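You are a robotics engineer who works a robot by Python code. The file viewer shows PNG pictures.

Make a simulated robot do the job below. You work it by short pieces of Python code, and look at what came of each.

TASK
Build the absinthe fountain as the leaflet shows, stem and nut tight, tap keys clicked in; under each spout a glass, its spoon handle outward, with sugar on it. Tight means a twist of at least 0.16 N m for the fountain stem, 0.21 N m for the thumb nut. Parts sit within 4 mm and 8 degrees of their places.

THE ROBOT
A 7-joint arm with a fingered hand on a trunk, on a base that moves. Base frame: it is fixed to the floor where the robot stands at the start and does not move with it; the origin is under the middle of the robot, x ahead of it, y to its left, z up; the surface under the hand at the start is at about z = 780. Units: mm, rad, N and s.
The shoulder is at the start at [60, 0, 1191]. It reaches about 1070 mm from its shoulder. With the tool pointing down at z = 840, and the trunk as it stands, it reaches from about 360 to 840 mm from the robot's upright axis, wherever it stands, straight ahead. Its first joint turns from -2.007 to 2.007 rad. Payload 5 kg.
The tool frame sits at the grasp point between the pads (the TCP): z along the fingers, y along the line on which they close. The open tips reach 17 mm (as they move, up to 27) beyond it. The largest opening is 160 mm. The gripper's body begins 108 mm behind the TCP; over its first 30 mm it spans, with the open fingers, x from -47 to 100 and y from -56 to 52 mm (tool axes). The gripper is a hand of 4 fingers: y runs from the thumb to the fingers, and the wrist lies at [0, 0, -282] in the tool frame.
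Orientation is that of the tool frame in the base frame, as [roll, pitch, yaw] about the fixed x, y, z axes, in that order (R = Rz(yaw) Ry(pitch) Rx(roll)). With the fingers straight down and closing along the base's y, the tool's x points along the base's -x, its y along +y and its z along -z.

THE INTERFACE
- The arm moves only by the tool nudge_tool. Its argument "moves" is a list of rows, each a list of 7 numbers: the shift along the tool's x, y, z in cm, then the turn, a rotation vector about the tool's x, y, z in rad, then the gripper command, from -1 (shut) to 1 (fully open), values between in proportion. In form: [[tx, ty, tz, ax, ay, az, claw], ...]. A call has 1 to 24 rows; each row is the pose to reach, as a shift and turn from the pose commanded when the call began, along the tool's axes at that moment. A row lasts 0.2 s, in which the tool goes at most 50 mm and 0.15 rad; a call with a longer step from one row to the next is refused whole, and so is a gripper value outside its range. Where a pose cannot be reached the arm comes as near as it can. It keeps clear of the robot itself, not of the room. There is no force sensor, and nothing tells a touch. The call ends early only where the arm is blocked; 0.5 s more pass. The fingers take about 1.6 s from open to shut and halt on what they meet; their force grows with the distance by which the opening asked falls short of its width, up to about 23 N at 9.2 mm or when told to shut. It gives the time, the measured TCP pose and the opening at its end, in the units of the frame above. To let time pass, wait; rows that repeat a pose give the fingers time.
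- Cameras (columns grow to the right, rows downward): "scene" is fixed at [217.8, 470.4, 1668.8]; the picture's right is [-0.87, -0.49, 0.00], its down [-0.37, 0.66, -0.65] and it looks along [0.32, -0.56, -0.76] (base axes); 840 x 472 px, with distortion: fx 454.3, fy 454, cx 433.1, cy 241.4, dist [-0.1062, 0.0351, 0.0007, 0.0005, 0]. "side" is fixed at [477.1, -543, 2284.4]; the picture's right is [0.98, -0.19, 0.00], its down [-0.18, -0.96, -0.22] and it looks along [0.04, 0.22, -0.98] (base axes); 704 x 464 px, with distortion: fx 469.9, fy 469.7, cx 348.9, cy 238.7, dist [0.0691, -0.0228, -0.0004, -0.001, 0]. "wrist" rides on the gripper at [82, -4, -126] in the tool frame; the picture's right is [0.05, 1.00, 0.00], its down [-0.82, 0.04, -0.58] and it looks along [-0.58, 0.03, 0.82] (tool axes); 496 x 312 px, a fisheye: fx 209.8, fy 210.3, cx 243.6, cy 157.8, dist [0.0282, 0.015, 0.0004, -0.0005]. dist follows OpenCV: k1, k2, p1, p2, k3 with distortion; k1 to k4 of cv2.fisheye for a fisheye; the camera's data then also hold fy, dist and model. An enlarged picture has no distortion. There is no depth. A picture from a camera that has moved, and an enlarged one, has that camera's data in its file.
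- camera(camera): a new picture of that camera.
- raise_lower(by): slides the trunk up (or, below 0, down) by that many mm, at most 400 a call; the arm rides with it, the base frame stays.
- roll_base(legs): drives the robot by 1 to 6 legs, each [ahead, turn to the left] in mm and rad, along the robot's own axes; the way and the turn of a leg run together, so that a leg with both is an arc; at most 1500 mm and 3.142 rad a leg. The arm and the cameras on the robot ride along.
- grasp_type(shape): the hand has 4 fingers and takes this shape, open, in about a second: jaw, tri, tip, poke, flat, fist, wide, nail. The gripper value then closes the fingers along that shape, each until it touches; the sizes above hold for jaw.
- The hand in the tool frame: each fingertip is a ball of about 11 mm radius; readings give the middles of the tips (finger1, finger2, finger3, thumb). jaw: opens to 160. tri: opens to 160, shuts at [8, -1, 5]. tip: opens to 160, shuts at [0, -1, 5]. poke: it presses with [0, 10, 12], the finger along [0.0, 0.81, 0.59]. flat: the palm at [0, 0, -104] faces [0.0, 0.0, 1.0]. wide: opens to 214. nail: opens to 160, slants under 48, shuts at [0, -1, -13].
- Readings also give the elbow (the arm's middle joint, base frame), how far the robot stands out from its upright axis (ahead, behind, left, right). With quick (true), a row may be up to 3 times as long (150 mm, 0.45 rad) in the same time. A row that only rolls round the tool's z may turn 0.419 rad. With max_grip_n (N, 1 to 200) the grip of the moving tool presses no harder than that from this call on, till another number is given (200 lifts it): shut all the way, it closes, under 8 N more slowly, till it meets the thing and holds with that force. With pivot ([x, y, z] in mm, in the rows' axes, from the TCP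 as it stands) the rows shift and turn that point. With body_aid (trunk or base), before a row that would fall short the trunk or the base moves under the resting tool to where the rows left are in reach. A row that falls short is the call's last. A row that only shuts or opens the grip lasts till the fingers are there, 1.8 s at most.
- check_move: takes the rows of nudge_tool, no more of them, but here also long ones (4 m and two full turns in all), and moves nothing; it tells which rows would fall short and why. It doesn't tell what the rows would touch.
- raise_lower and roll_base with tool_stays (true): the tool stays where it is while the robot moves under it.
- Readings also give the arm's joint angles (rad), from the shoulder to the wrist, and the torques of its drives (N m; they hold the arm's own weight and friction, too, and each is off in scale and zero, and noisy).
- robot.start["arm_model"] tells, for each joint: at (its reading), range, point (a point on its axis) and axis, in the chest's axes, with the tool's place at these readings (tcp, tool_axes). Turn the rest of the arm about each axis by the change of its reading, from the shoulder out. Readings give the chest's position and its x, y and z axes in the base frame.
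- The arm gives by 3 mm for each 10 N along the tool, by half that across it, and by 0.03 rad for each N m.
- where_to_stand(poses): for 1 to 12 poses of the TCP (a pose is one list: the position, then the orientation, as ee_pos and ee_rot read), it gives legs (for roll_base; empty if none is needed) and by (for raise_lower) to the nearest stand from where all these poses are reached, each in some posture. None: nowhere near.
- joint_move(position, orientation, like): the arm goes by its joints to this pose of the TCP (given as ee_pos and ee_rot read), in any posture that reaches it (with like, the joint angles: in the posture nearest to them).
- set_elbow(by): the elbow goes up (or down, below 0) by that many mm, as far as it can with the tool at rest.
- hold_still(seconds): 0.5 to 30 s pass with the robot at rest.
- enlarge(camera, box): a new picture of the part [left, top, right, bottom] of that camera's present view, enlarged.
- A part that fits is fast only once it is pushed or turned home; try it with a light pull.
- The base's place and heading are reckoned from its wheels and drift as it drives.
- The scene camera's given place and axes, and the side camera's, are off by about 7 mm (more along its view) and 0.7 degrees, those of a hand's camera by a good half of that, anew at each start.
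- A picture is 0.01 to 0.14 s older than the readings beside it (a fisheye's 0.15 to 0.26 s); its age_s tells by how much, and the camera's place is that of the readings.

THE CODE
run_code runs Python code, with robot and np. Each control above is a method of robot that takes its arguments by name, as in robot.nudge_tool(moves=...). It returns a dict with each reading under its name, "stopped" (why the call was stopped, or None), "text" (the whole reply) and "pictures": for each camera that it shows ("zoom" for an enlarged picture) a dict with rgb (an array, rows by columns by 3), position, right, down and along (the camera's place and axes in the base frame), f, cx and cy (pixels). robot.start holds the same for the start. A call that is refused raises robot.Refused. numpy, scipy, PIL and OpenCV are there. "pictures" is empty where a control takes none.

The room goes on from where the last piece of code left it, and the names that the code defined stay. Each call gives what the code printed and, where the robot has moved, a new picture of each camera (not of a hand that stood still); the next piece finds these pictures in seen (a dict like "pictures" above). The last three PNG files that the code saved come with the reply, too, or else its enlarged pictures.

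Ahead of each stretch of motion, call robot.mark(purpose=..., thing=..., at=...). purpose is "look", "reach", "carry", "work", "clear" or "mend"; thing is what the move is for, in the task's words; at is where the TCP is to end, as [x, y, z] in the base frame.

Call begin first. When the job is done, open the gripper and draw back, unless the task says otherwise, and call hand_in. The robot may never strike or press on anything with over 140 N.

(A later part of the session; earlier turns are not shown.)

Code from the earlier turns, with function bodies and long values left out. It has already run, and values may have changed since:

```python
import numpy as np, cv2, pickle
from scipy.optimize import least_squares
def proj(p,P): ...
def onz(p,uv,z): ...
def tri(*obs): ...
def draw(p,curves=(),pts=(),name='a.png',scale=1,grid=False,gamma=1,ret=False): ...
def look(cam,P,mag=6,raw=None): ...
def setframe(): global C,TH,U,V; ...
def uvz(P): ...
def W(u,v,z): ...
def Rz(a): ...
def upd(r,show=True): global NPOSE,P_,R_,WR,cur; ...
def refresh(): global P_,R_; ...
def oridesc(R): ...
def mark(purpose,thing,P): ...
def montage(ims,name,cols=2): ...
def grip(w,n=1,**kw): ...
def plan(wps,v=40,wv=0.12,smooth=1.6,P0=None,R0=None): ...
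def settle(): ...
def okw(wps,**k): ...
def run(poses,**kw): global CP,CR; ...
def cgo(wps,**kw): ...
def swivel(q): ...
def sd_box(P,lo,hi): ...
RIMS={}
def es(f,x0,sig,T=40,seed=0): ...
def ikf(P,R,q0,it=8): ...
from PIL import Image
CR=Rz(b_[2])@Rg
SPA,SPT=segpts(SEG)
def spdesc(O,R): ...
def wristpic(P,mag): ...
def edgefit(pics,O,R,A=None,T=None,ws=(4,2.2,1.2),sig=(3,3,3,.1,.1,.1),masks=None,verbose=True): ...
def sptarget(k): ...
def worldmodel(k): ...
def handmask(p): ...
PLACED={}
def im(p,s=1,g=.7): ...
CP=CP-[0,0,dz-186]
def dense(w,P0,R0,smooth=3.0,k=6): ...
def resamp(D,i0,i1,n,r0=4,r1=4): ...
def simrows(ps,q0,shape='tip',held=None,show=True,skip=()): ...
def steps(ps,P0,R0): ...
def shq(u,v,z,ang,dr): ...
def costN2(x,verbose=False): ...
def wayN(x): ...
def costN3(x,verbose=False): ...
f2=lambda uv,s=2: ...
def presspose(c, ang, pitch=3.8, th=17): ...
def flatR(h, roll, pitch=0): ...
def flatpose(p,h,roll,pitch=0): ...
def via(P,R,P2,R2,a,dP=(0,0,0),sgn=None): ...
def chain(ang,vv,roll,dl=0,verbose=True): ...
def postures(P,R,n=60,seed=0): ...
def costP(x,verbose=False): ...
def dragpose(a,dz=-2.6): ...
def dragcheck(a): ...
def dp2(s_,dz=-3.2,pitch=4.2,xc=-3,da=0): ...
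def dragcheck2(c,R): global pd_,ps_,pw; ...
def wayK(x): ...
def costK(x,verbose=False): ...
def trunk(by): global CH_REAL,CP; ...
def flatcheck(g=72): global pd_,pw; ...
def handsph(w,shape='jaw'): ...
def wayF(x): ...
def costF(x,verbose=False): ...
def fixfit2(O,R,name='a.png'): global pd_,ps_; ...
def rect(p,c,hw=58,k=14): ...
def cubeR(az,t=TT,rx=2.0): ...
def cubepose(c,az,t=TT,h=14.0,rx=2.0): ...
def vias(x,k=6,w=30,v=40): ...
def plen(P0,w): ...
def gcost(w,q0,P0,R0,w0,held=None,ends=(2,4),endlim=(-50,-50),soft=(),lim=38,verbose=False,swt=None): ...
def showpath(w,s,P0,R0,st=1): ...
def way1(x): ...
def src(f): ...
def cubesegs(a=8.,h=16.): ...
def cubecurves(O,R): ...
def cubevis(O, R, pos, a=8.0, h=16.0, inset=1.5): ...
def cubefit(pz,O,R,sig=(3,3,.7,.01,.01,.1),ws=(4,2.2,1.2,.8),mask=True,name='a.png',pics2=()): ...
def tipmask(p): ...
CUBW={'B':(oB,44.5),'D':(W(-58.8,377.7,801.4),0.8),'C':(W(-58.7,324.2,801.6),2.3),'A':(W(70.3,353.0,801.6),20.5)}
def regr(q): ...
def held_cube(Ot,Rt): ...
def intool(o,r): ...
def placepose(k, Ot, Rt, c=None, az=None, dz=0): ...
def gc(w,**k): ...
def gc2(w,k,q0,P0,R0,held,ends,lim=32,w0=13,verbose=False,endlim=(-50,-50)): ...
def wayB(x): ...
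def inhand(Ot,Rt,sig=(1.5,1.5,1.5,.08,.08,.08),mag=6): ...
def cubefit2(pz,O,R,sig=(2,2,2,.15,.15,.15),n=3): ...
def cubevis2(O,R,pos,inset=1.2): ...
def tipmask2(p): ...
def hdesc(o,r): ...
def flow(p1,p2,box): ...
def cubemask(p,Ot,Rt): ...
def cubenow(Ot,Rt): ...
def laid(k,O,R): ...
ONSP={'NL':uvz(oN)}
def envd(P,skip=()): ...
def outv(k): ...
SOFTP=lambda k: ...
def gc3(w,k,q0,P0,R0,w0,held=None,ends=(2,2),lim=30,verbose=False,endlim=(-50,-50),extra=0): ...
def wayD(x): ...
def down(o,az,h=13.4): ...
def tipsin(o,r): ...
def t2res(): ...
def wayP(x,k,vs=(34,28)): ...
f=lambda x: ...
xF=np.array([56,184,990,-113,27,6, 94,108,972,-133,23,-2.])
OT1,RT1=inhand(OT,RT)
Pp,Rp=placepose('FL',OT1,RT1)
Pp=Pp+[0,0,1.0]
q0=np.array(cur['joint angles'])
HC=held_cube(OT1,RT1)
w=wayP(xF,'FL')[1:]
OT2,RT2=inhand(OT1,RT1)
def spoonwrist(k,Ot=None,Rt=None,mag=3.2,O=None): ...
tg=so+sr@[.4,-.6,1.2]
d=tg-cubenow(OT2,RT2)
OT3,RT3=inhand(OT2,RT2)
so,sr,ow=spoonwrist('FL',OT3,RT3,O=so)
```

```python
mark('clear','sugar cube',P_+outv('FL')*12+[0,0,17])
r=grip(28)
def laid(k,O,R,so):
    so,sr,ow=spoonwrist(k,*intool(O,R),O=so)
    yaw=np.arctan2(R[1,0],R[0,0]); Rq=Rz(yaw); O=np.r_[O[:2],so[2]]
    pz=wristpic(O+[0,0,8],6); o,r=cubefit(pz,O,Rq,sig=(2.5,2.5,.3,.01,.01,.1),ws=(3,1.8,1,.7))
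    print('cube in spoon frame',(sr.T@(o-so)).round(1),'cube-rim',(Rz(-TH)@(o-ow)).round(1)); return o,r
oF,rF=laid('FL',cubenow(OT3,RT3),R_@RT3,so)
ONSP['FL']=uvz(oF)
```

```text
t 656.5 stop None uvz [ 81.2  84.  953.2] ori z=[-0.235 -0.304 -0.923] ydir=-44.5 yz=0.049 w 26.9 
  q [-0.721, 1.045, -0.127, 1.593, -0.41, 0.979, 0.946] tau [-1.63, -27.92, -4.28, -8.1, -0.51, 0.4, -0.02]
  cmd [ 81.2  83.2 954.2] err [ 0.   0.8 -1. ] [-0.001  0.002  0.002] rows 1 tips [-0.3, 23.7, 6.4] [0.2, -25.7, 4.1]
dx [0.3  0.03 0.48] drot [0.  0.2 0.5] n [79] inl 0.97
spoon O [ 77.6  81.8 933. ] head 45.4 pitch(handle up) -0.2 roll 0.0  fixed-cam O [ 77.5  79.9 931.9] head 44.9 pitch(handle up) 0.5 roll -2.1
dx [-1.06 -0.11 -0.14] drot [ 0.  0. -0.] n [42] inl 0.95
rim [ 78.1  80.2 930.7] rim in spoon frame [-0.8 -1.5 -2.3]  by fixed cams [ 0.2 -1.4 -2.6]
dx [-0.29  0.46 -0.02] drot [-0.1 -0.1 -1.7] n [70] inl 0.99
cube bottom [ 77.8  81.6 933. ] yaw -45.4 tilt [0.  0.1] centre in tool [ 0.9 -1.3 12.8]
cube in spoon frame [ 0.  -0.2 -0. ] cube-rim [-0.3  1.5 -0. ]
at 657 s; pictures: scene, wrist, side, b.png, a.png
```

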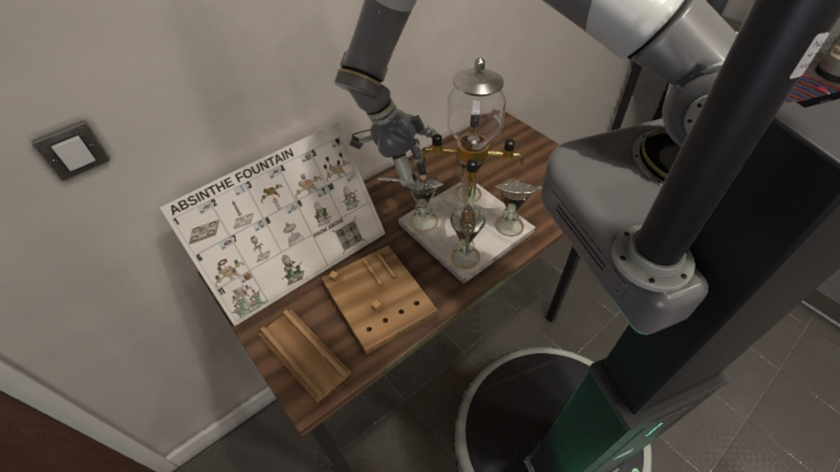

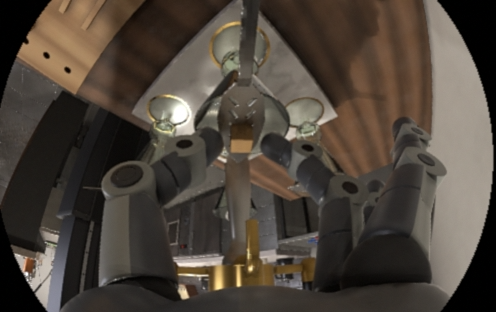

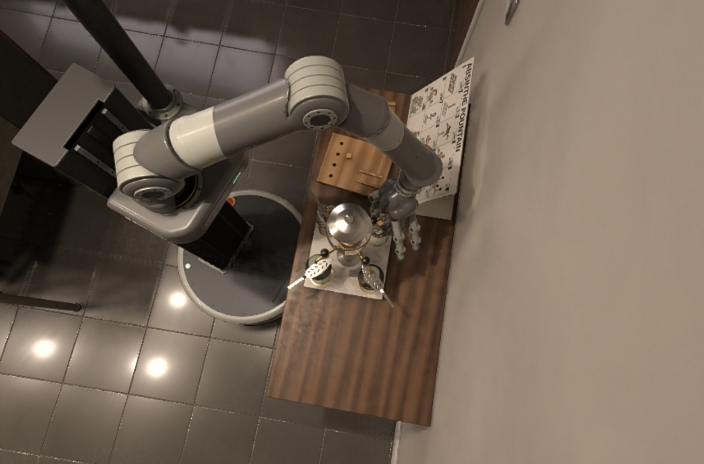

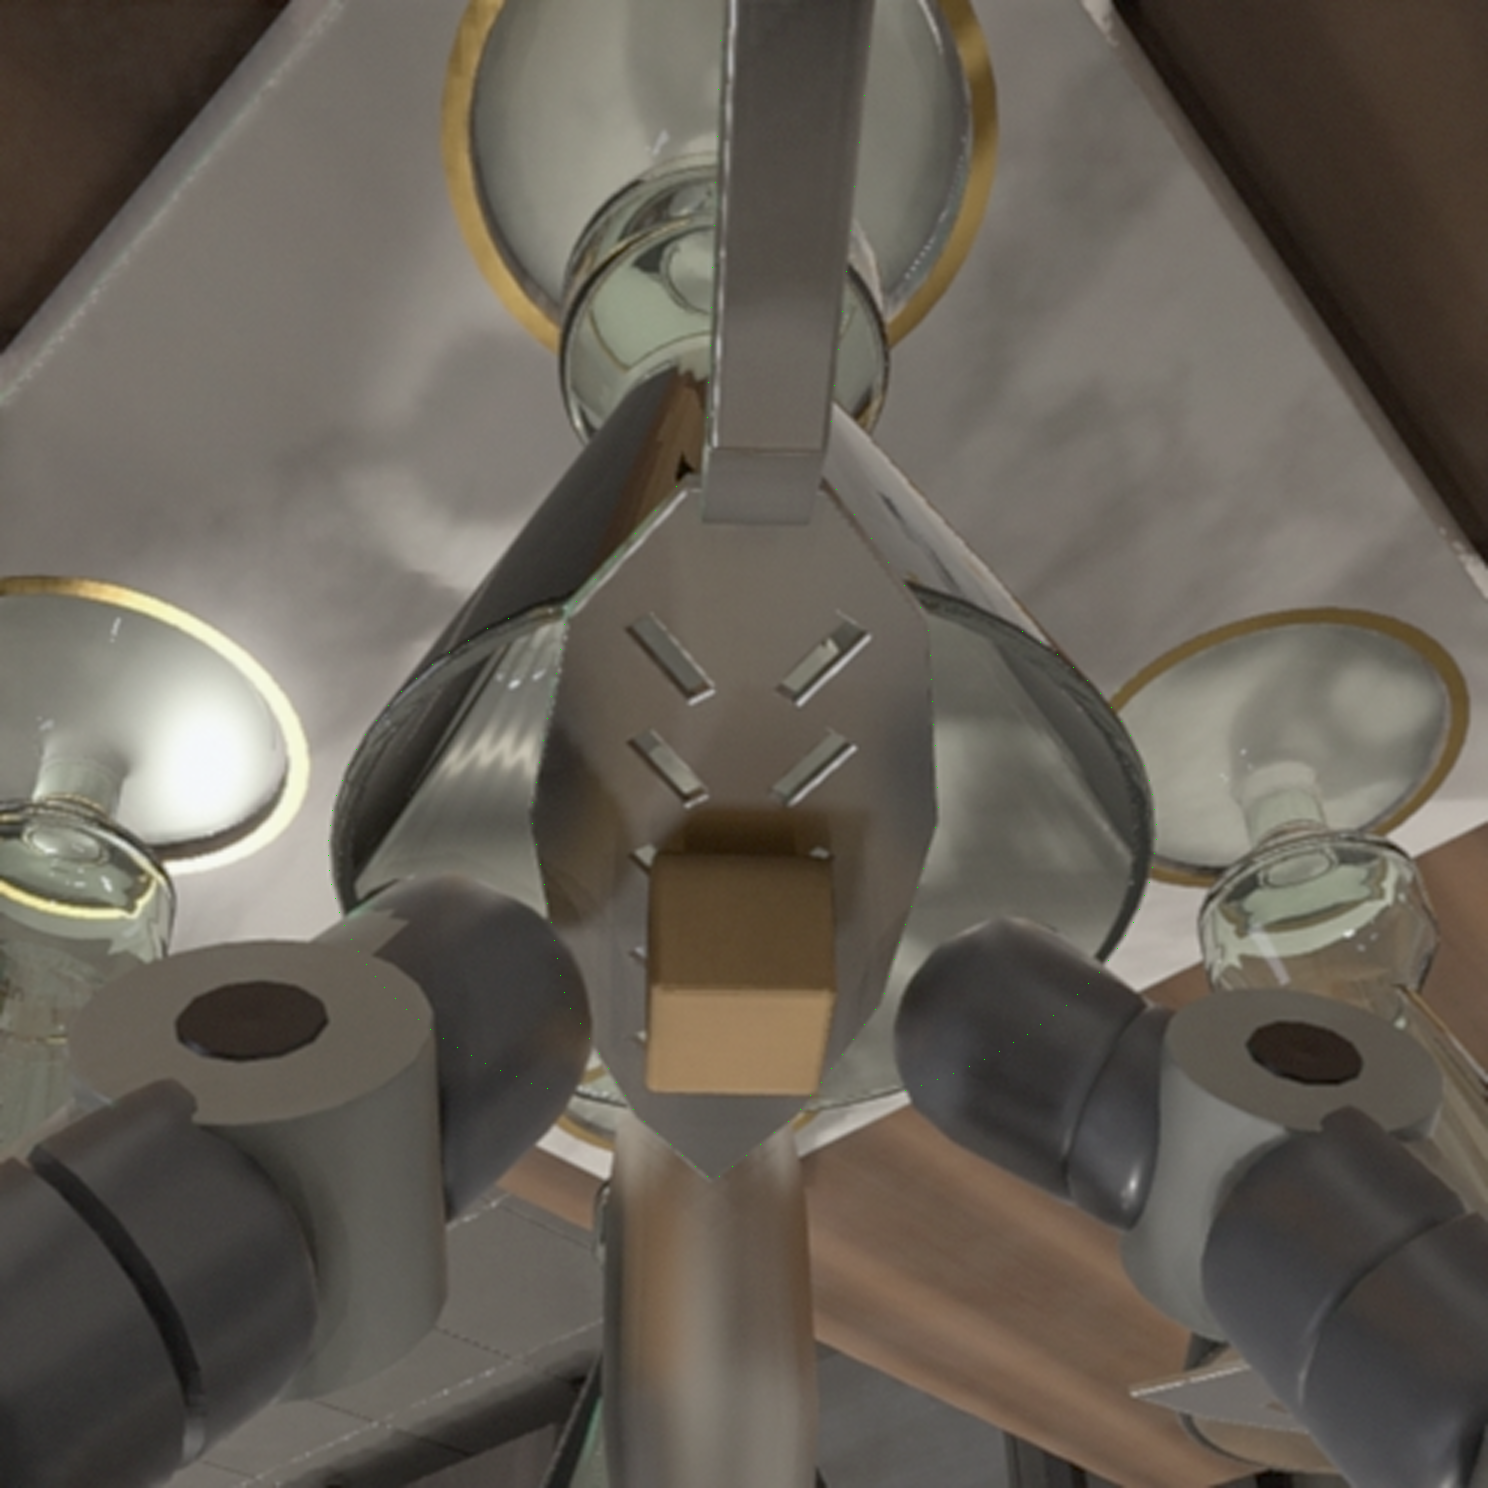

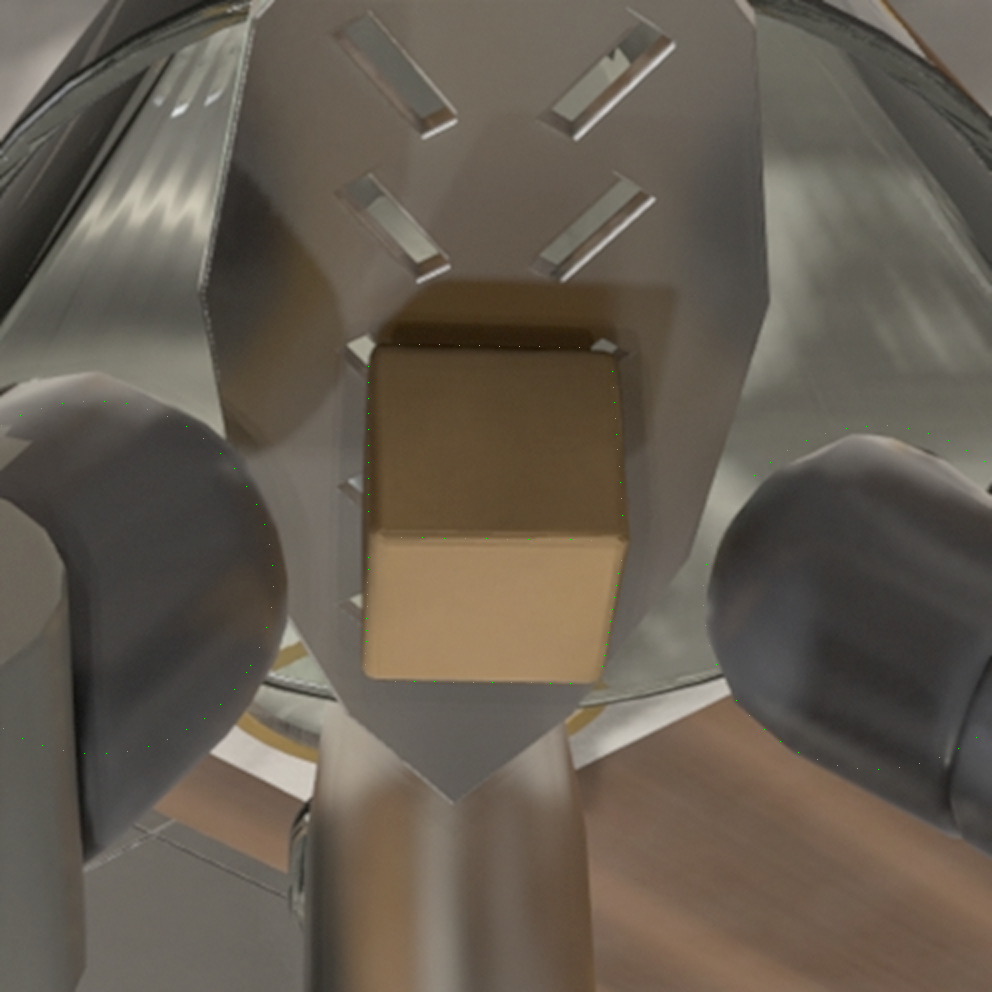

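```python
pC=look('scene',W(-20,400,800),3.5); pS=look('side',W(-20,400,800),4.5)
Image.fromarray(im(pC,2)).save('a.png'); Image.fromarray(im(pS,2)).save('b.png')
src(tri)
```

```text
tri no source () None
at 657 s; pictures: a.png, b.png
```

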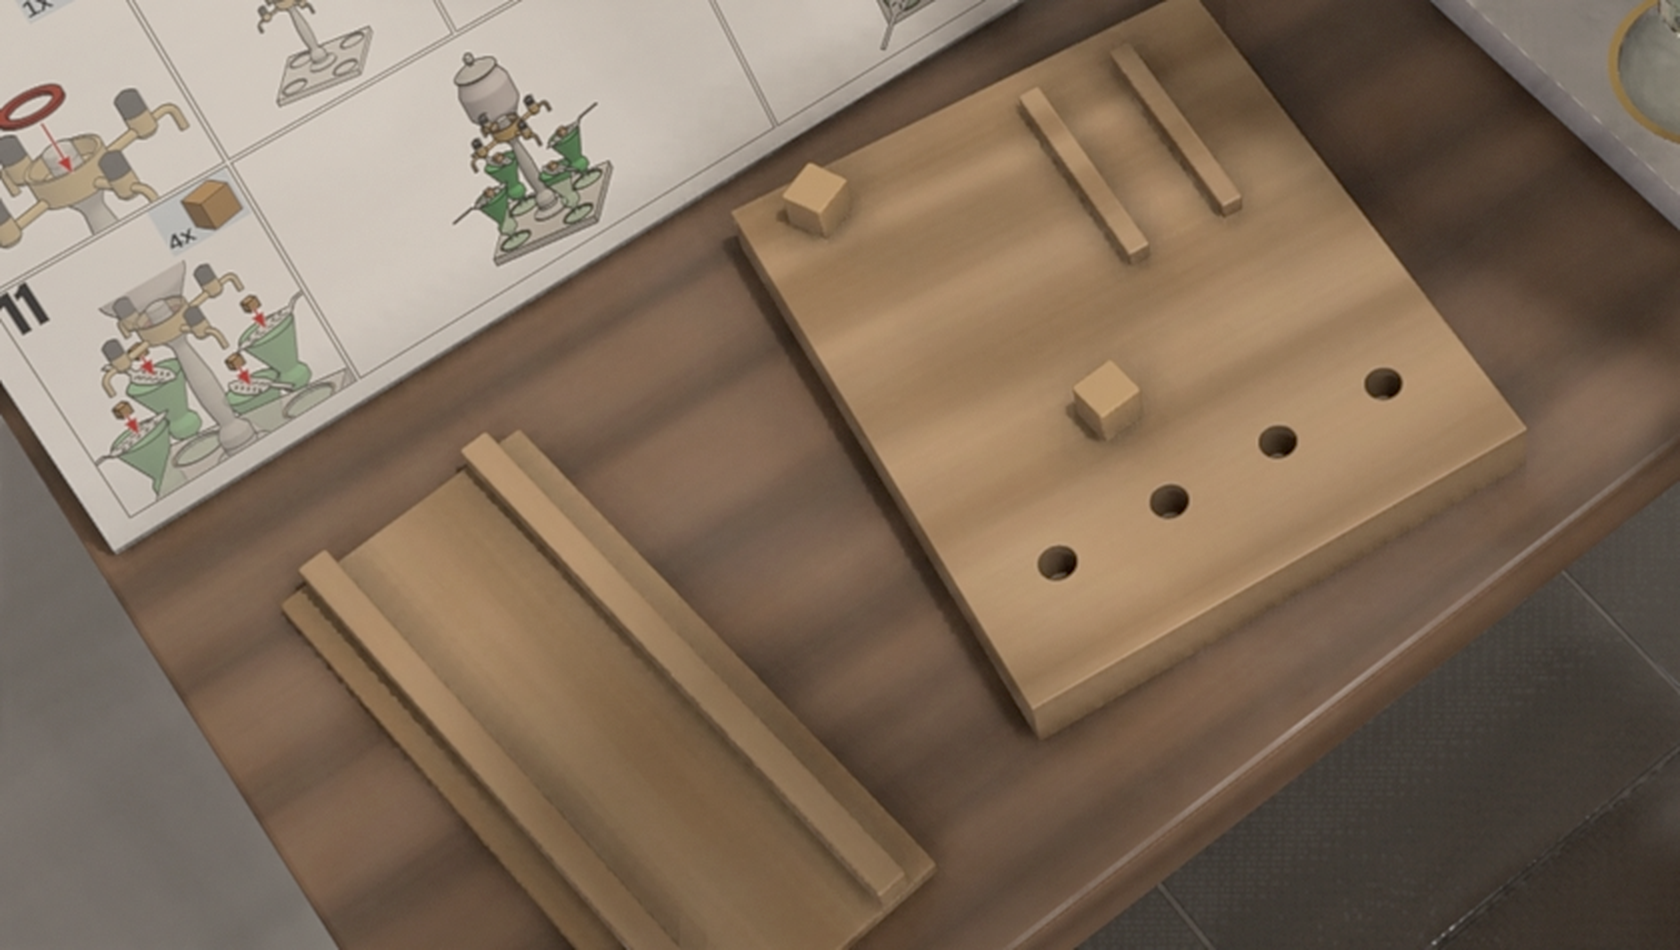

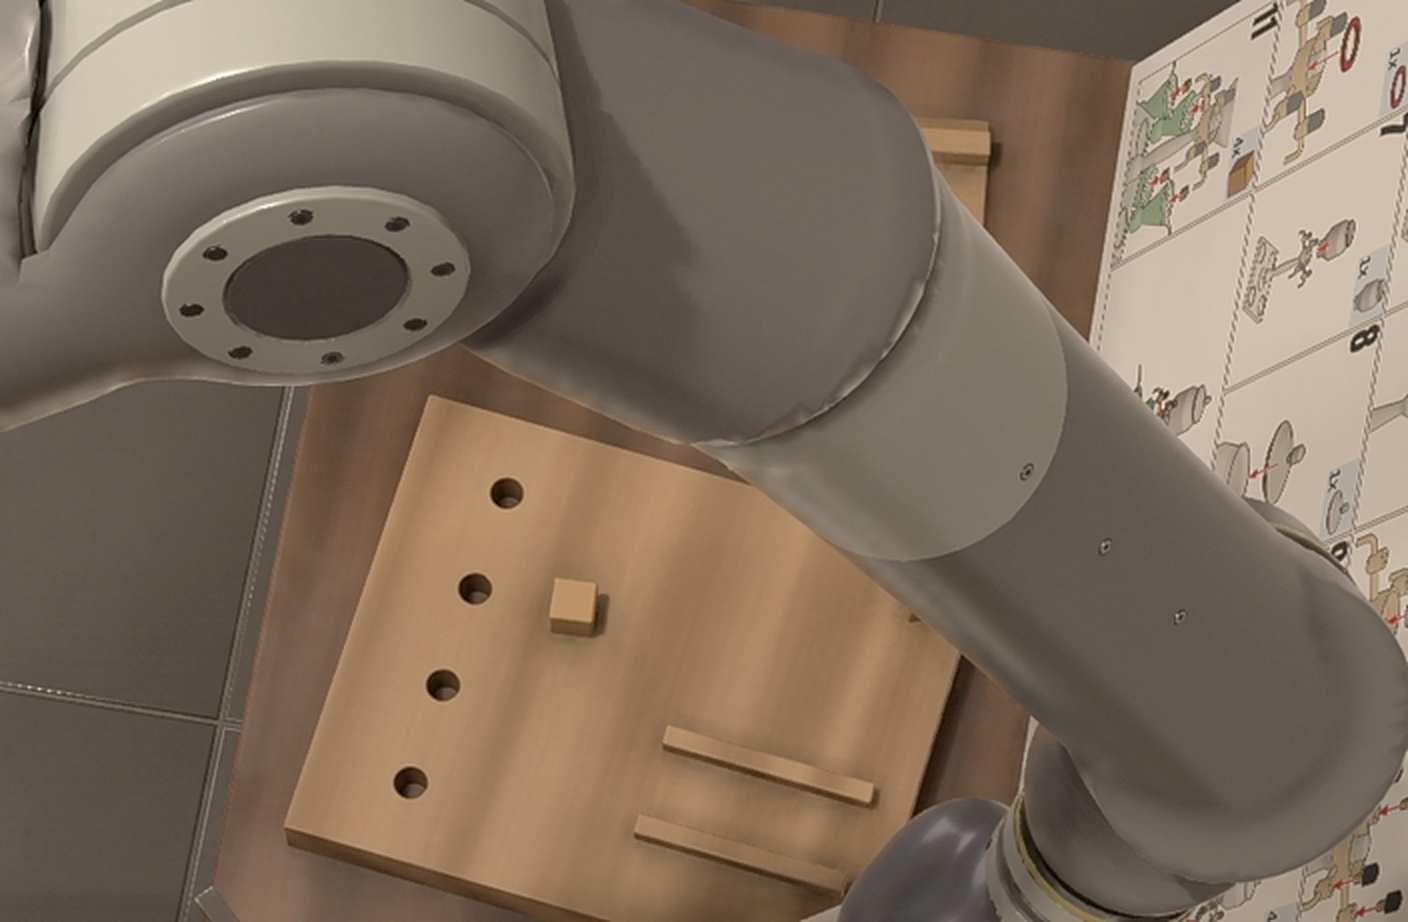

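```python
def tri2(obs):
    s=least_squares(lambda x:np.concatenate([proj(p,x)-f2(uv) for p,uv in obs]),W(0,400,800)); return uvz(s.x).round(1),s.fun.round(1)
print(tri2([(pC,(299,570)),(pS,(990,128))]),tri2([(pC,(326,550)),(pS,(990,152))]))
print('tray rail',tri2([(pC,(1130,255)),(pS,(668,727))]),tri2([(pC,(1019,98)),(pS,(874,783))]))
print('tray corner',tri2([(pC,(1033,708)),(pS,(431,396))]))
for uv in [(461,452),(487,432),(880,896),(904,874)]: print('near rail',uvz(onz(pC,f2(uv),800)).round(0))
for uv in [(733,213),(1033,708),(1526,428)]: print('tray',uvz(onz(pC,f2(uv),800.6)).round(0))
for uv in [(1057,562),(1169,501),(1277,441),(1383,383)]: print('hole',uvz(onz(pC,f2(uv),800.6)).round(0))
for nm,azs in (('C',(2.3,92.3,-87.7,182.3)),('A',(20.5,110.5,-69.5))):
    for az in azs:
        Pg,Rg=cubepose(CUBW[nm][0],az,h=14.5)
        print(nm,az,[uvz(Pg+Rg@t).round(0) for t in ([30,108,-2],[30,123,-13],[-30,108,-2],[91,0,-110])])
```

```text
(array([ 66.3, 555.4, 795. ]), array([-0.7, -0.2, -0.6,  0.6])) (array([ 67.8, 545.7, 794.4]), array([-0.8, -0.2, -0.7,  0.7]))
tray rail (array([-14.9, 288.1, 807.7]), array([ 0.2,  0. ,  0.2, -0.1])) (array([ 63.8, 278.7, 808.6]), array([-0.1, -0. , -0.1,  0.1]))
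tray corner (array([-126.3,  407.1,  800.5]), array([-0., -0., -0.,  0.]))
near rail [ 68. 496. 800.]
near rail [ 69. 486. 800.]
near rail [-146.  476.  800.]
near rail [-145.  466.  800.]
tray [ 92. 379. 801.]
tray [-126.  407.  801.]
tray [-149.  228.  801.]
hole [-90. 373. 801.]
hole [-95. 333. 801.]
hole [-100.  293.  801.]
hole [-106.  253.  801.]
C 2.3 [array([-95., 432., 815.]), array([-100.,  446.,  826.]), array([-39., 434., 837.]), array([-185.,  316.,  891.])]
C 92.3 [array([-166.,  288.,  815.]), array([-180.,  283.,  826.]), array([-168.,  344.,  837.]), array([-51., 198., 891.])]
C -87.7 [array([ 49., 360., 815.]), array([ 63., 365., 826.]), array([ 51., 304., 837.]), array([-67., 450., 891.])]
C 182.3 [array([-22., 217., 815.]), array([-18., 202., 826.]), array([-78., 215., 837.]), array([ 67., 332., 891.])]
A 20.5 [array([  2., 444., 815.]), array([ -7., 456., 826.]), array([ 55., 463., 837.]), array([-47., 306., 891.])]
A 110.5 [array([-20., 285., 815.]), array([-33., 276., 826.]), array([-40., 338., 837.]), array([117., 236., 891.])]
A -69.5 [array([161., 421., 815.]), array([173., 430., 826.]), array([181., 368., 837.]), array([ 23., 470., 891.])]
at 657 s; pictures: none, as the robot has not moved
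```

```python
_envd2=envd
def envd(P,skip=()):
    o=_envd2(P,skip)
    o['rack']=sd_box(P,(-150,455,770),(72,570,797))
    o['tray']=np.minimum(sd_box((P-[-28.5,304,0])@Rz(np.radians(-7.3)),(-110,-91,770),(110,91,802)),sd_box((P-[22,265,0])@Rz(np.radians(-7.3)),(-42,-22,770),(42,22,809.5)))
    return o
q0=np.array(cur['joint angles']); P0,R0=CP.copy(),CR.copy()
OTn=np.array([2.,-2,13])-8*(cubeR(0).T@[0,0,1.]); RTn=cubeR(0).T@Rz(TH); HCn=held_cube(OTn,RTn)
def wayOut(x,k,P0,R0,Pg,Rg,vs): return [(P0+outv(k)*12+[0,0,17],R0,31,9)]+[(a[0],a[1],31,v) for a,v in zip(vias(x),vs)]+[(Pg+[0,0,40],Rg,31,36),(Pg+[0,0,16],Rg,31,14)]
def wayIn(x,k,Pg,Rg,Pp,Rp,vs): return [(Pg+[0,0,35],Rg,None,10)]+[(a[0],a[1],None,v) for a,v in zip(vias(x),vs)]+[(Pp+outv(k)*22+[0,0,20],Rp,None,26),(Pp+outv(k)*5+[0,0,14],Rp,None,14)]
PpR,RpR=placepose('FR',OTn,RTn); PpR=PpR+[0,0,1.5]
RES={}
for az,x0,x1 in ((2.3,[95,125,985,-135,21,0, 20,240,990,-70,21,0],[60,230,1080,30,15,0, 215,70,1150,80,15,0, 200,-110,1080,130,21,0]),):
    Pg,Rg=cubepose(CUBW['C'][0],az,h=14.1)
    f=lambda x:gc3(wayOut(x,'FL',P0,R0,Pg,Rg,(26,38)),'FL',q0,P0,R0,27,lim=30)[0]
    xa=es(f,x0,[8,8,8,6,4,4,15,20,15,8,5,5],T=35)
    c,s=gc3(wayOut(xa,'FL',P0,R0,Pg,Rg,(26,38)),'FL',q0,P0,R0,27,lim=30,verbose=True)
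    qg=ikf(Pg,Rg,s['q'])[0]
    f=lambda x:gc3(wayIn(x,'FR',Pg,Rg,PpR,RpR,(36,36,36)),'FR',qg,Pg,Rg,13,HCn,ends=(2,2),lim=36)[0]
    xb=es(f,x1,[20,20,20,10,6,6]*3,T=70)
    c,s=gc3(wayIn(xb,'FR',Pg,Rg,PpR,RpR,(36,36,36)),'FR',qg,Pg,Rg,13,HCn,ends=(2,2),lim=36,verbose=True)
    showpath(wayIn(xb,'FR',Pg,Rg,PpR,RpR,(36,36,36)),s,Pg,Rg); RES[az]=(xa,xb,qg)
```

```text
evals 339 cost 38.4 [ 106.  110.  994. -143.   13.  -19.   41.  189.  990.  -89.  -16.   -9.]
rows 27 err 0.3 marg 0.23 q [-1.72  1.28 -0.47  2.02 -0.31 -0.36  0.14] sw -32 dqmax 0.16 [(30, 2, 'f0/tapFL'), (30, 8, 'f30/leaflet'), (30, 11, 'wrist/stem'), (31, 4, 'thumb/tapFL'), (32, 0, 'palm/tapFL'), (32, 10, 'box/stem'), (34, 0, 'f-30/tapFL'), (39, 0, 'box/tapFL'), (40, 11, 'palm/stem')]
evals 547 cost 62.0 [ 141.  245. 1018.   71.   22.    9.  230.   31. 1164.   82.   22.   38.  223. -145. 1066.   70.   28.  -20.]
rows 35 err 0.3 marg 0.23 q [-0.67  1.28 -0.86  1.57 -1.64 -1.49 -1.3 ] sw -48 dqmax 0.21 [(22, 34, 'thumb/tapFR'), (25, 34, 'f0/tapFR'), (32, 32, 'held/tapFR'), (36, 23, 'f30/tapFR'), (36, 23, 'thumb/wall'), (36, 34, 'palm/tapFR'), (37, 22, 'f30/stem'), (39, 26, 'f-30/tapFR')]
0 [-61. 325. 822.] min -19 held cubeC [-1.72  1.32 -0.47  1.99 -0.29 -0.36  0.14]
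1 [-61. 325. 829.] min -14 held cubeC [-1.72  1.3  -0.47  2.   -0.3  -0.36  0.14]
2 [-61. 325. 839.] min -4 held cubeC [-1.72  1.27 -0.47  2.02 -0.31 -0.35  0.14]
3 [-60. 325. 849.] min 6 held cubeC [-1.72  1.24 -0.48  2.04 -0.32 -0.35  0.13]
4 [-50. 321. 864.] min 21 held cubeC [-1.7   1.21 -0.49  2.07 -0.37 -0.38  0.1 ]
5 [-25. 311. 884.] min 48 held cubeC [-1.63  1.17 -0.53  2.09 -0.47 -0.47  0.04]
6 [  1. 301. 905.] min 71 held tray [-1.56  1.13 -0.57  2.1  -0.6  -0.55 -0.02]
7 [ 27. 290. 926.] min 92 held tray [-1.48  1.09 -0.6   2.09 -0.74 -0.62 -0.07]
8 [ 52. 280. 947.] min 92 cam tapNL [-1.41  1.06 -0.64  2.06 -0.9  -0.69 -0.09]
9 [ 78. 270. 968.] min 77 wrist stem [-1.34  1.03 -0.67  2.01 -1.05 -0.77 -0.09]
10 [104. 260. 988.] min 65 cam tapFL [-1.27  1.02 -0.7   1.94 -1.19 -0.86 -0.09]
11 [ 129.  249. 1009.] min 50 cam tapFL [-1.21  1.02 -0.73  1.86 -1.31 -0.97 -0.08]
12 [ 147.  229. 1029.] min 52 cam tapFL [-1.15  1.   -0.75  1.8  -1.38 -1.04 -0.04]
13 [ 159.  201. 1048.] min 50 cam stem [-1.1   0.98 -0.78  1.78 -1.43 -1.1   0.03]
14 [ 171.  173. 1067.] min 44 cam stem [-1.05  0.97 -0.8   1.76 -1.47 -1.16  0.1 ]
15 [ 183.  145. 1086.] min 45 cam stem [-1.    0.95 -0.82  1.72 -1.5  -1.22  0.17]
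16 [ 194.  117. 1105.] min 56 cam stem [-0.94  0.94 -0.83  1.67 -1.54 -1.29  0.25]
17 [ 206.   89. 1124.] min 63 thumb wall [-0.88  0.93 -0.84  1.62 -1.56 -1.36  0.33]
18 [ 218.   61. 1144.] min 52 palm wall [-0.82  0.93 -0.84  1.55 -1.58 -1.43  0.41]
19 [ 228.   33. 1157.] min 42 palm wall [-0.75  0.93 -0.84  1.5  -1.59 -1.49  0.45]
20 [ 229.    4. 1149.] min 39 thumb wall [-0.7   0.95 -0.84  1.49 -1.57 -1.49  0.3 ]
21 [ 228.  -24. 1133.] min 37 f30 stem [-0.65  0.98 -0.83  1.5  -1.54 -1.48  0.1 ]
22 [ 227.  -53. 1117.] min 36 thumb wall [-0.59  1.   -0.82  1.49 -1.51 -1.48 -0.1 ]
23 [ 226.  -81. 1102.] min 36 thumb wall [-0.53  1.04 -0.8   1.47 -1.48 -1.48 -0.29]
24 [ 224. -110. 1086.] min 36 thumb wall [-0.46  1.08 -0.79  1.44 -1.45 -1.5  -0.47]
25 [ 222. -135. 1070.] min 39 thumb wall [-0.4   1.12 -0.77  1.41 -1.43 -1.52 -0.63]
26 [ 207. -139. 1055.] min 39 f-30 tapFR [-0.39  1.15 -0.78  1.39 -1.44 -1.55 -0.74]
27 [ 187. -132. 1041.] min 46 f-30 tapFR [-0.42  1.17 -0.79  1.4  -1.48 -1.57 -0.82]
28 [ 167. -124. 1026.] min 58 f-30 tapFR [-0.45  1.19 -0.8   1.42 -1.52 -1.57 -0.92]
29 [ 147. -117. 1011.] min 48 f0 spoonFR [-0.49  1.22 -0.82  1.44 -1.55 -1.57 -1.01]
30 [ 127. -109.  997.] min 33 held spoonFR [-0.54  1.24 -0.84  1.46 -1.59 -1.56 -1.11]
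31 [ 107. -102.  982.] min 19 held spoonFR [-0.6   1.27 -0.85  1.49 -1.62 -1.54 -1.21]
32 [ 92. -94. 972.] min 18 held FR [-0.64  1.28 -0.86  1.53 -1.64 -1.51 -1.28]
33 [ 84. -87. 968.] min 14 held FR [-0.66  1.28 -0.86  1.56 -1.64 -1.49 -1.3 ]
34 [ 83. -85. 967.] min 13 held FR [-0.67  1.28 -0.86  1.57 -1.64 -1.49 -1.3 ]
at 657 s; pictures: none, as the robot has not moved
```

```python
az=92.3
Pg,Rg=cubepose(CUBW['C'][0],az,h=14.1)
f=lambda x:gc3(wayOut(x,'FL',P0,R0,Pg,Rg,(26,38,38)),'FL',q0,P0,R0,27,lim=30)[0]
xa=es(f,[100,115,985,-135,21,0, 50,220,990,-75,10,0, -20,290,930,10,10,0],[8,8,8,6,4,4]+[15,20,15,8,6,6]*2,T=50)
c,s=gc3(wayOut(xa,'FL',P0,R0,Pg,Rg,(26,38,38)),'FL',q0,P0,R0,27,lim=30,verbose=True)
qg=ikf(Pg,Rg,s['q'])[0]
f=lambda x:gc3(wayIn(x,'FR',Pg,Rg,PpR,RpR,(36,36,36)),'FR',qg,Pg,Rg,13,HCn,ends=(2,2),lim=36)[0]
xb=es(f,[141,245,1030,80,15,9,230,31,1164,82,22,38,215,-145,1066,90,25,-10],[20,20,20,10,6,6]*3,T=60)
c,s=gc3(wayIn(xb,'FR',Pg,Rg,PpR,RpR,(36,36,36)),'FR',qg,Pg,Rg,13,HCn,ends=(2,2),lim=36,verbose=True)
showpath(wayIn(xb,'FR',Pg,Rg,PpR,RpR,(36,36,36)),s,Pg,Rg,2); RES[az]=(xa,xb,qg)
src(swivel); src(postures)
```

```text
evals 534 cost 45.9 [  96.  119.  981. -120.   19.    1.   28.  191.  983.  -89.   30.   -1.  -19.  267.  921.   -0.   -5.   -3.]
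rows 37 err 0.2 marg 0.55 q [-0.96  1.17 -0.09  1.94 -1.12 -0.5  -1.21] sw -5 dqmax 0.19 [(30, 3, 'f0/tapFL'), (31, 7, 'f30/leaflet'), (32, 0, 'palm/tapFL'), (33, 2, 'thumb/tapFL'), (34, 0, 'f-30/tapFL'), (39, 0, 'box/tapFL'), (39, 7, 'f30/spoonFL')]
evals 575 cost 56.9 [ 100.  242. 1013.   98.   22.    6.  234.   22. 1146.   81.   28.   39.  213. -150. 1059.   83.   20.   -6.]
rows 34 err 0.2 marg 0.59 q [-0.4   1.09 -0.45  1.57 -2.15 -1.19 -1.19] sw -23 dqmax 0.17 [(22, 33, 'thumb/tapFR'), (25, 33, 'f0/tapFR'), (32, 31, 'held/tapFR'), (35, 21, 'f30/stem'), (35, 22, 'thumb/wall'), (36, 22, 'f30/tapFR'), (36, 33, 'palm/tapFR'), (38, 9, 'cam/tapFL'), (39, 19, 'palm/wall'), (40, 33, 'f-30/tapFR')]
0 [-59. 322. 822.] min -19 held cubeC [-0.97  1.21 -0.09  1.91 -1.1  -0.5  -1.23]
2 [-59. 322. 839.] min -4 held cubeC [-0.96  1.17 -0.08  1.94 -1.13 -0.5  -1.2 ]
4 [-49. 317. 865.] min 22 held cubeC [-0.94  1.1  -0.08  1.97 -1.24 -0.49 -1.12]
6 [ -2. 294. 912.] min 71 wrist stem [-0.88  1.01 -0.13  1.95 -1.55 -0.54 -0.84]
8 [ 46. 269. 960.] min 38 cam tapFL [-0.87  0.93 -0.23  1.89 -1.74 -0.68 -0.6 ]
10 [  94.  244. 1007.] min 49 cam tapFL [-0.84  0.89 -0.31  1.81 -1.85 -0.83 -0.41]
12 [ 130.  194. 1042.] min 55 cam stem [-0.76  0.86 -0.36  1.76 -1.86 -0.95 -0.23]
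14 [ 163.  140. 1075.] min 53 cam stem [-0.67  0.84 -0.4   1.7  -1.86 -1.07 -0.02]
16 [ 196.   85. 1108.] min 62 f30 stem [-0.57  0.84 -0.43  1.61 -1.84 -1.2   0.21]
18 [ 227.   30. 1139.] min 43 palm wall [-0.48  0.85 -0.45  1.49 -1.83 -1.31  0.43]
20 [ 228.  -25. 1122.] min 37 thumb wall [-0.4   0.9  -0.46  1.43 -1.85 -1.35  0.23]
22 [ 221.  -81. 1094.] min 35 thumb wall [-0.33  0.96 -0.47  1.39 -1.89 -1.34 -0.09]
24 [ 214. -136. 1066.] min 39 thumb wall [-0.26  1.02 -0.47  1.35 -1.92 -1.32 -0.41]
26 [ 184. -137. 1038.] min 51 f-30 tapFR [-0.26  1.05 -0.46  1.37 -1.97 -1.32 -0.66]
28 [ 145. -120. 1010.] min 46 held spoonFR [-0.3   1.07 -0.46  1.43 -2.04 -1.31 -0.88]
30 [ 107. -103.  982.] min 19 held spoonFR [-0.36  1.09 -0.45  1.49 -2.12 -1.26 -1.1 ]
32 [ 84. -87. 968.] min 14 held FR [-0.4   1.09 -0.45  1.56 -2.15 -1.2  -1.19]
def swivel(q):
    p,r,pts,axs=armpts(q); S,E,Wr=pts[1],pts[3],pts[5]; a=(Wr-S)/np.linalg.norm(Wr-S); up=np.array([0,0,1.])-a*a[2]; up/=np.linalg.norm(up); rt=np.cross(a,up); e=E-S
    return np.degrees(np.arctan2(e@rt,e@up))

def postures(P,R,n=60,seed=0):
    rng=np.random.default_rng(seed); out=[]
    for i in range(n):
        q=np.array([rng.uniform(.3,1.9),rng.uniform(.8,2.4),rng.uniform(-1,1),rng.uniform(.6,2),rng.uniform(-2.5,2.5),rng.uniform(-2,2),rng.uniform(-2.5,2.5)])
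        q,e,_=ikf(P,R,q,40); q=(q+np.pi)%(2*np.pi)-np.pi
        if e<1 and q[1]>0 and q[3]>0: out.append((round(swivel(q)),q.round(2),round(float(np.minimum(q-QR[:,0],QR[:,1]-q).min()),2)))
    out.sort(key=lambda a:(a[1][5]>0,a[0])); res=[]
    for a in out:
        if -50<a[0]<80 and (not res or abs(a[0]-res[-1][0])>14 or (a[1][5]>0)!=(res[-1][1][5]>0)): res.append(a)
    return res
at 657 s; pictures: none, as the robot has not moved
```

```python
xa=RES[92.3][0]; PgC,RgC=cubepose(CUBW['C'][0],92.3,h=14.1)
w=wayOut(xa,'FL',CP,CR,PgC,RgC,(26,38,38))
c,s=gc3(w,'FL',q0,CP,CR,27,lim=30,verbose=True); showpath(w,s,CP,CR)
print(okw(w)); ps=plan(w,40,.135,2.2,CP,CR); print(steps(ps,CP,CR)); print(okw(w[:3]))
```

```text
rows 37 err 0.2 marg 0.55 q [-0.96  1.17 -0.09  1.94 -1.12 -0.5  -1.21] sw -5 dqmax 0.19 [(30, 3, 'f0/tapFL'), (31, 7, 'f30/leaflet'), (32, 0, 'palm/tapFL'), (33, 2, 'thumb/tapFL'), (34, 0, 'f-30/tapFL'), (39, 0, 'box/tapFL'), (39, 7, 'f30/spoonFL')]
0 [ 82.  84. 955.] min 4 thumb FL [-0.72  1.04 -0.13  1.59 -0.41  0.98  0.95]
1 [ 84.  86. 961.] min 6 thumb cubeFL [-0.72  1.04 -0.13  1.58 -0.41  1.    0.94]
2 [ 88.  91. 968.] min 12 thumb cubeFL [-0.73  1.03 -0.13  1.57 -0.42  1.02  0.93]
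3 [ 92. 100. 974.] min 18 f0 cubeFL [-0.73  1.01 -0.11  1.58 -0.44  1.01  0.89]
4 [ 94. 115. 980.] min 22 f0 spoonFL [-0.74  0.99 -0.08  1.6  -0.46  0.98  0.82]
5 [ 85. 130. 982.] min 20 f0 spoonFL [-0.78  0.97 -0.08  1.63 -0.51  0.96  0.79]
6 [ 71. 146. 982.] min 28 f0 spoonFL [-0.86  0.97 -0.08  1.66 -0.57  0.96  0.78]
7 [ 56. 162. 983.] min 31 f30 leaflet [-0.93  0.97 -0.09  1.69 -0.62  0.96  0.76]
8 [ 41. 178. 983.] min 44 f30 leaflet [-1.    0.96 -0.09  1.72 -0.68  0.96  0.75]
9 [ 29. 191. 982.] min 52 f-30 spoonFL [-1.05  0.96 -0.08  1.75 -0.72  0.94  0.73]
10 [ 24. 199. 977.] min 57 f-30 spoonFL [-1.04  0.94 -0.06  1.78 -0.75  0.88  0.67]
11 [ 20. 205. 972.] min 64 f-30 leaflet [-1.02  0.93 -0.03  1.82 -0.77  0.81  0.6 ]
12 [ 16. 211. 967.] min 65 f-30 leaflet [-0.99  0.92  0.    1.85 -0.79  0.75  0.53]
13 [ 13. 217. 962.] min 68 f-30 leaflet [-0.96  0.91  0.03  1.88 -0.81  0.69  0.45]
14 [  9. 223. 957.] min 73 f-30 leaflet [-0.93  0.91  0.07  1.9  -0.83  0.64  0.36]
15 [  5. 229. 952.] min 80 f-30 leaflet [-0.88  0.91  0.11  1.92 -0.85  0.59  0.27]
16 [  1. 236. 947.] min 89 f-30 leaflet [-0.84  0.91  0.15  1.93 -0.87  0.56  0.16]
17 [ -3. 242. 942.] min 95 thumb NL [-0.78  0.92  0.2   1.93 -0.89  0.53  0.04]
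18 [ -7. 248. 937.] min 96 thumb NL [-0.72  0.94  0.26  1.93 -0.91  0.52 -0.09]
19 [-10. 254. 932.] min 96 thumb NL [-0.66  0.96  0.32  1.92 -0.92  0.52 -0.23]
20 [-14. 260. 927.] min 94 f0 tray [-0.59  0.99  0.38  1.91 -0.94  0.53 -0.38]
21 [-18. 266. 922.] min 89 f0 cubeC [-0.54  1.02  0.43  1.9  -0.95  0.55 -0.53]
22 [-21. 271. 917.] min 82 f0 cubeC [-0.53  1.03  0.44  1.91 -0.99  0.51 -0.6 ]
23 [-25. 276. 912.] min 76 f0 cubeC [-0.53  1.04  0.43  1.93 -1.05  0.45 -0.64]
24 [-28. 280. 907.] min 70 f0 cubeC [-0.55  1.04  0.42  1.95 -1.1   0.39 -0.67]
25 [-32. 285. 902.] min 64 f0 cubeC [-0.56  1.04  0.4   1.97 -1.16  0.32 -0.7 ]
26 [-35. 289. 897.] min 59 f0 cubeC [-0.58  1.04  0.37  1.99 -1.23  0.25 -0.73]
27 [-38. 294. 892.] min 55 f0 cubeC [-0.61  1.04  0.33  2.   -1.29  0.16 -0.74]
28 [-42. 299. 887.] min 50 f0 cubeC [-0.67  1.04  0.26  2.01 -1.36  0.05 -0.72]
29 [-45. 303. 882.] min 45 f0 cubeC [-0.81  1.03  0.11  2.01 -1.32 -0.13 -0.72]
30 [-49. 308. 876.] min 40 f0 cubeC [-0.89  1.05  0.01  2.01 -1.24 -0.26 -0.83]
31 [-52. 312. 871.] min 36 f0 cubeC [-0.93  1.06 -0.03  2.01 -1.19 -0.34 -0.95]
32 [-55. 317. 866.] min 33 f0 cubeC [-0.95  1.09 -0.06  2.   -1.17 -0.41 -1.05]
33 [-59. 321. 860.] min 28 thumb cubeC [-0.96  1.11 -0.08  1.98 -1.17 -0.47 -1.14]
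34 [-59. 322. 849.] min 19 thumb cubeC [-0.96  1.14 -0.08  1.96 -1.15 -0.49 -1.19]
35 [-59. 322. 838.] min 12 thumb cubeC [-0.96  1.17 -0.09  1.94 -1.13 -0.5  -1.2 ]
36 [-59. 322. 836.] min 11 thumb cubeC [-0.96  1.17 -0.09  1.94 -1.12 -0.5  -1.21]
(True, 'every row is in reach')
(array([ 1.,  7.,  9., 12., 15., 18., 22., 22., 22., 18., 10.,  9.,  9.,  9.,  9.,  9.,  9.,  9.,  9.,  9.,  9.,  9.,  8.,  8.,  8.,  8.,  8.,  8.,  8.,  8.,
        8.,  8.,  8.,  8., 12., 11.,  2.]), array([0.  , 0.  , 0.01, 0.08, 0.13, 0.13, 0.13, 0.13, 0.13, 0.13, 0.13, 0.13, 0.13, 0.13, 0.13, 0.13, 0.13, 0.13, 0.13, 0.13, 0.13, 0.13, 0.13, 0.13, 0.13,
       0.13, 0.13, 0.13, 0.13, 0.13, 0.13, 0.13, 0.13, 0.12, 0.04, 0.  , 0.  ]))
(True, 'every row is in reach')
at 657 s; pictures: scene, wrist, side
```

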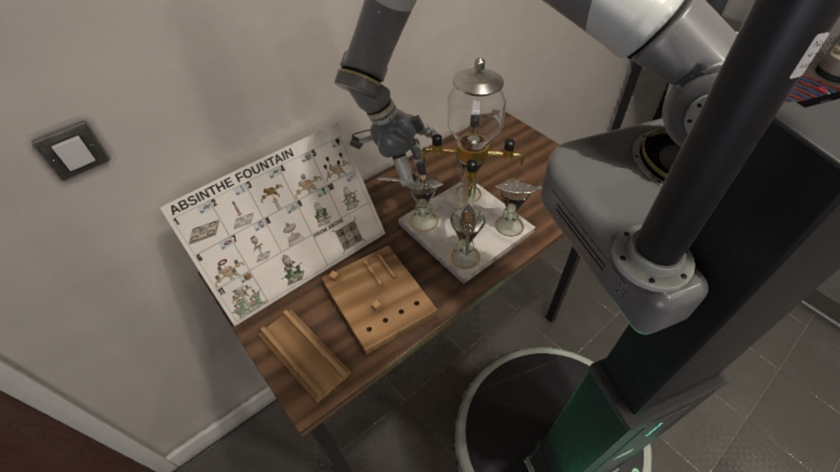

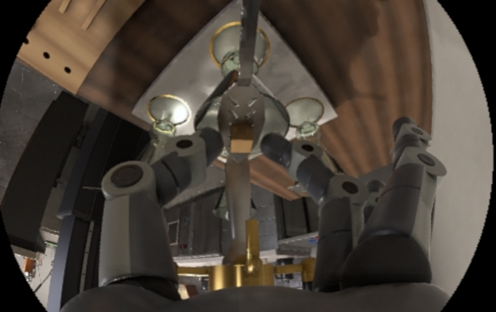

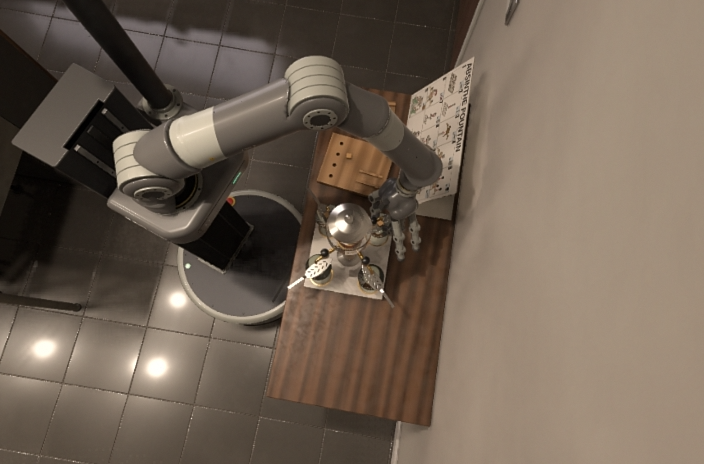

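```python
mark('reach','sugar cube',PgC)
qs=s['qs'].copy()
r=run(ps[:22]); print('pred',qs[22].round(2))
if abs(np.array(cur['joint angles'])-qs[22]).max()<.25 and not r['stopped']:
    r=run(ps[22:]); settle(); print('pred',qs[-1].round(2))
    cC=CUBW['C'][0]; pz=wristpic(cC+[0,0,8],5)
    oC,rC=cubefit(pz,cC+[0,0,.5],Rz(TH+np.radians(CUBW['C'][1])),sig=(3,3,.7,.01,.01,.1))
p1=look('scene',sptarget('FL'),10); p2=look('side',sptarget('FL'),14)
montage([im(p1,1.1),im(p2,1.1)],'m.png')
```

```text
t 661.4 stop None uvz [-18.  267.2 922.6] ori z=[-0.07  -0.003 -0.998] ydir=91.8 yz=-0.001 w 29.0 
  q [-0.545, 1.014, 0.421, 1.906, -0.941, 0.534, -0.527] tau [-1.41, -24.56, 2.91, -6.03, -0.05, -0.17, -0.02]
  cmd [-17.9 266.1 922. ] err [-0.   1.1  0.6] [ 0.002 -0.005  0.003] rows 22 tips [0.1, 25.3, 6.0] [0.6, -27.7, 3.9]
pred [-0.54  1.02  0.43  1.9  -0.95  0.55 -0.53]
t 664.7 stop None uvz [-59.2 322.6 836.3] ori z=[-0.049  0.356 -0.933] ydir=-177.2 yz=0.033 w 29.0 
  q [-0.934, 1.171, -0.056, 1.943, -1.126, -0.468, -1.239] tau [-2.01, -24.96, -2.05, -2.93, 0.01, -0.6, -0.12]
  cmd [-59.5 322.4 836.4] err [ 0.3  0.2 -0.1] [-0.001  0.001 -0.003] rows 15 tips [0.1, 25.3, 6.0] [0.6, -27.7, 3.9]
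pred [-0.96  1.17 -0.09  1.94 -1.12 -0.5  -1.21]
dx [1.26 2.84 0.31] drot [-0.2 -0.   0.4] n [70] inl 0.86
cube bottom [-57.6 327.1 802.4] yaw 2.7 tilt [-0.1  0.2] centre in tool [ 4.9 -2.3 25.7]
at 665 s; pictures: scene, wrist, side, a.png, m.png
```

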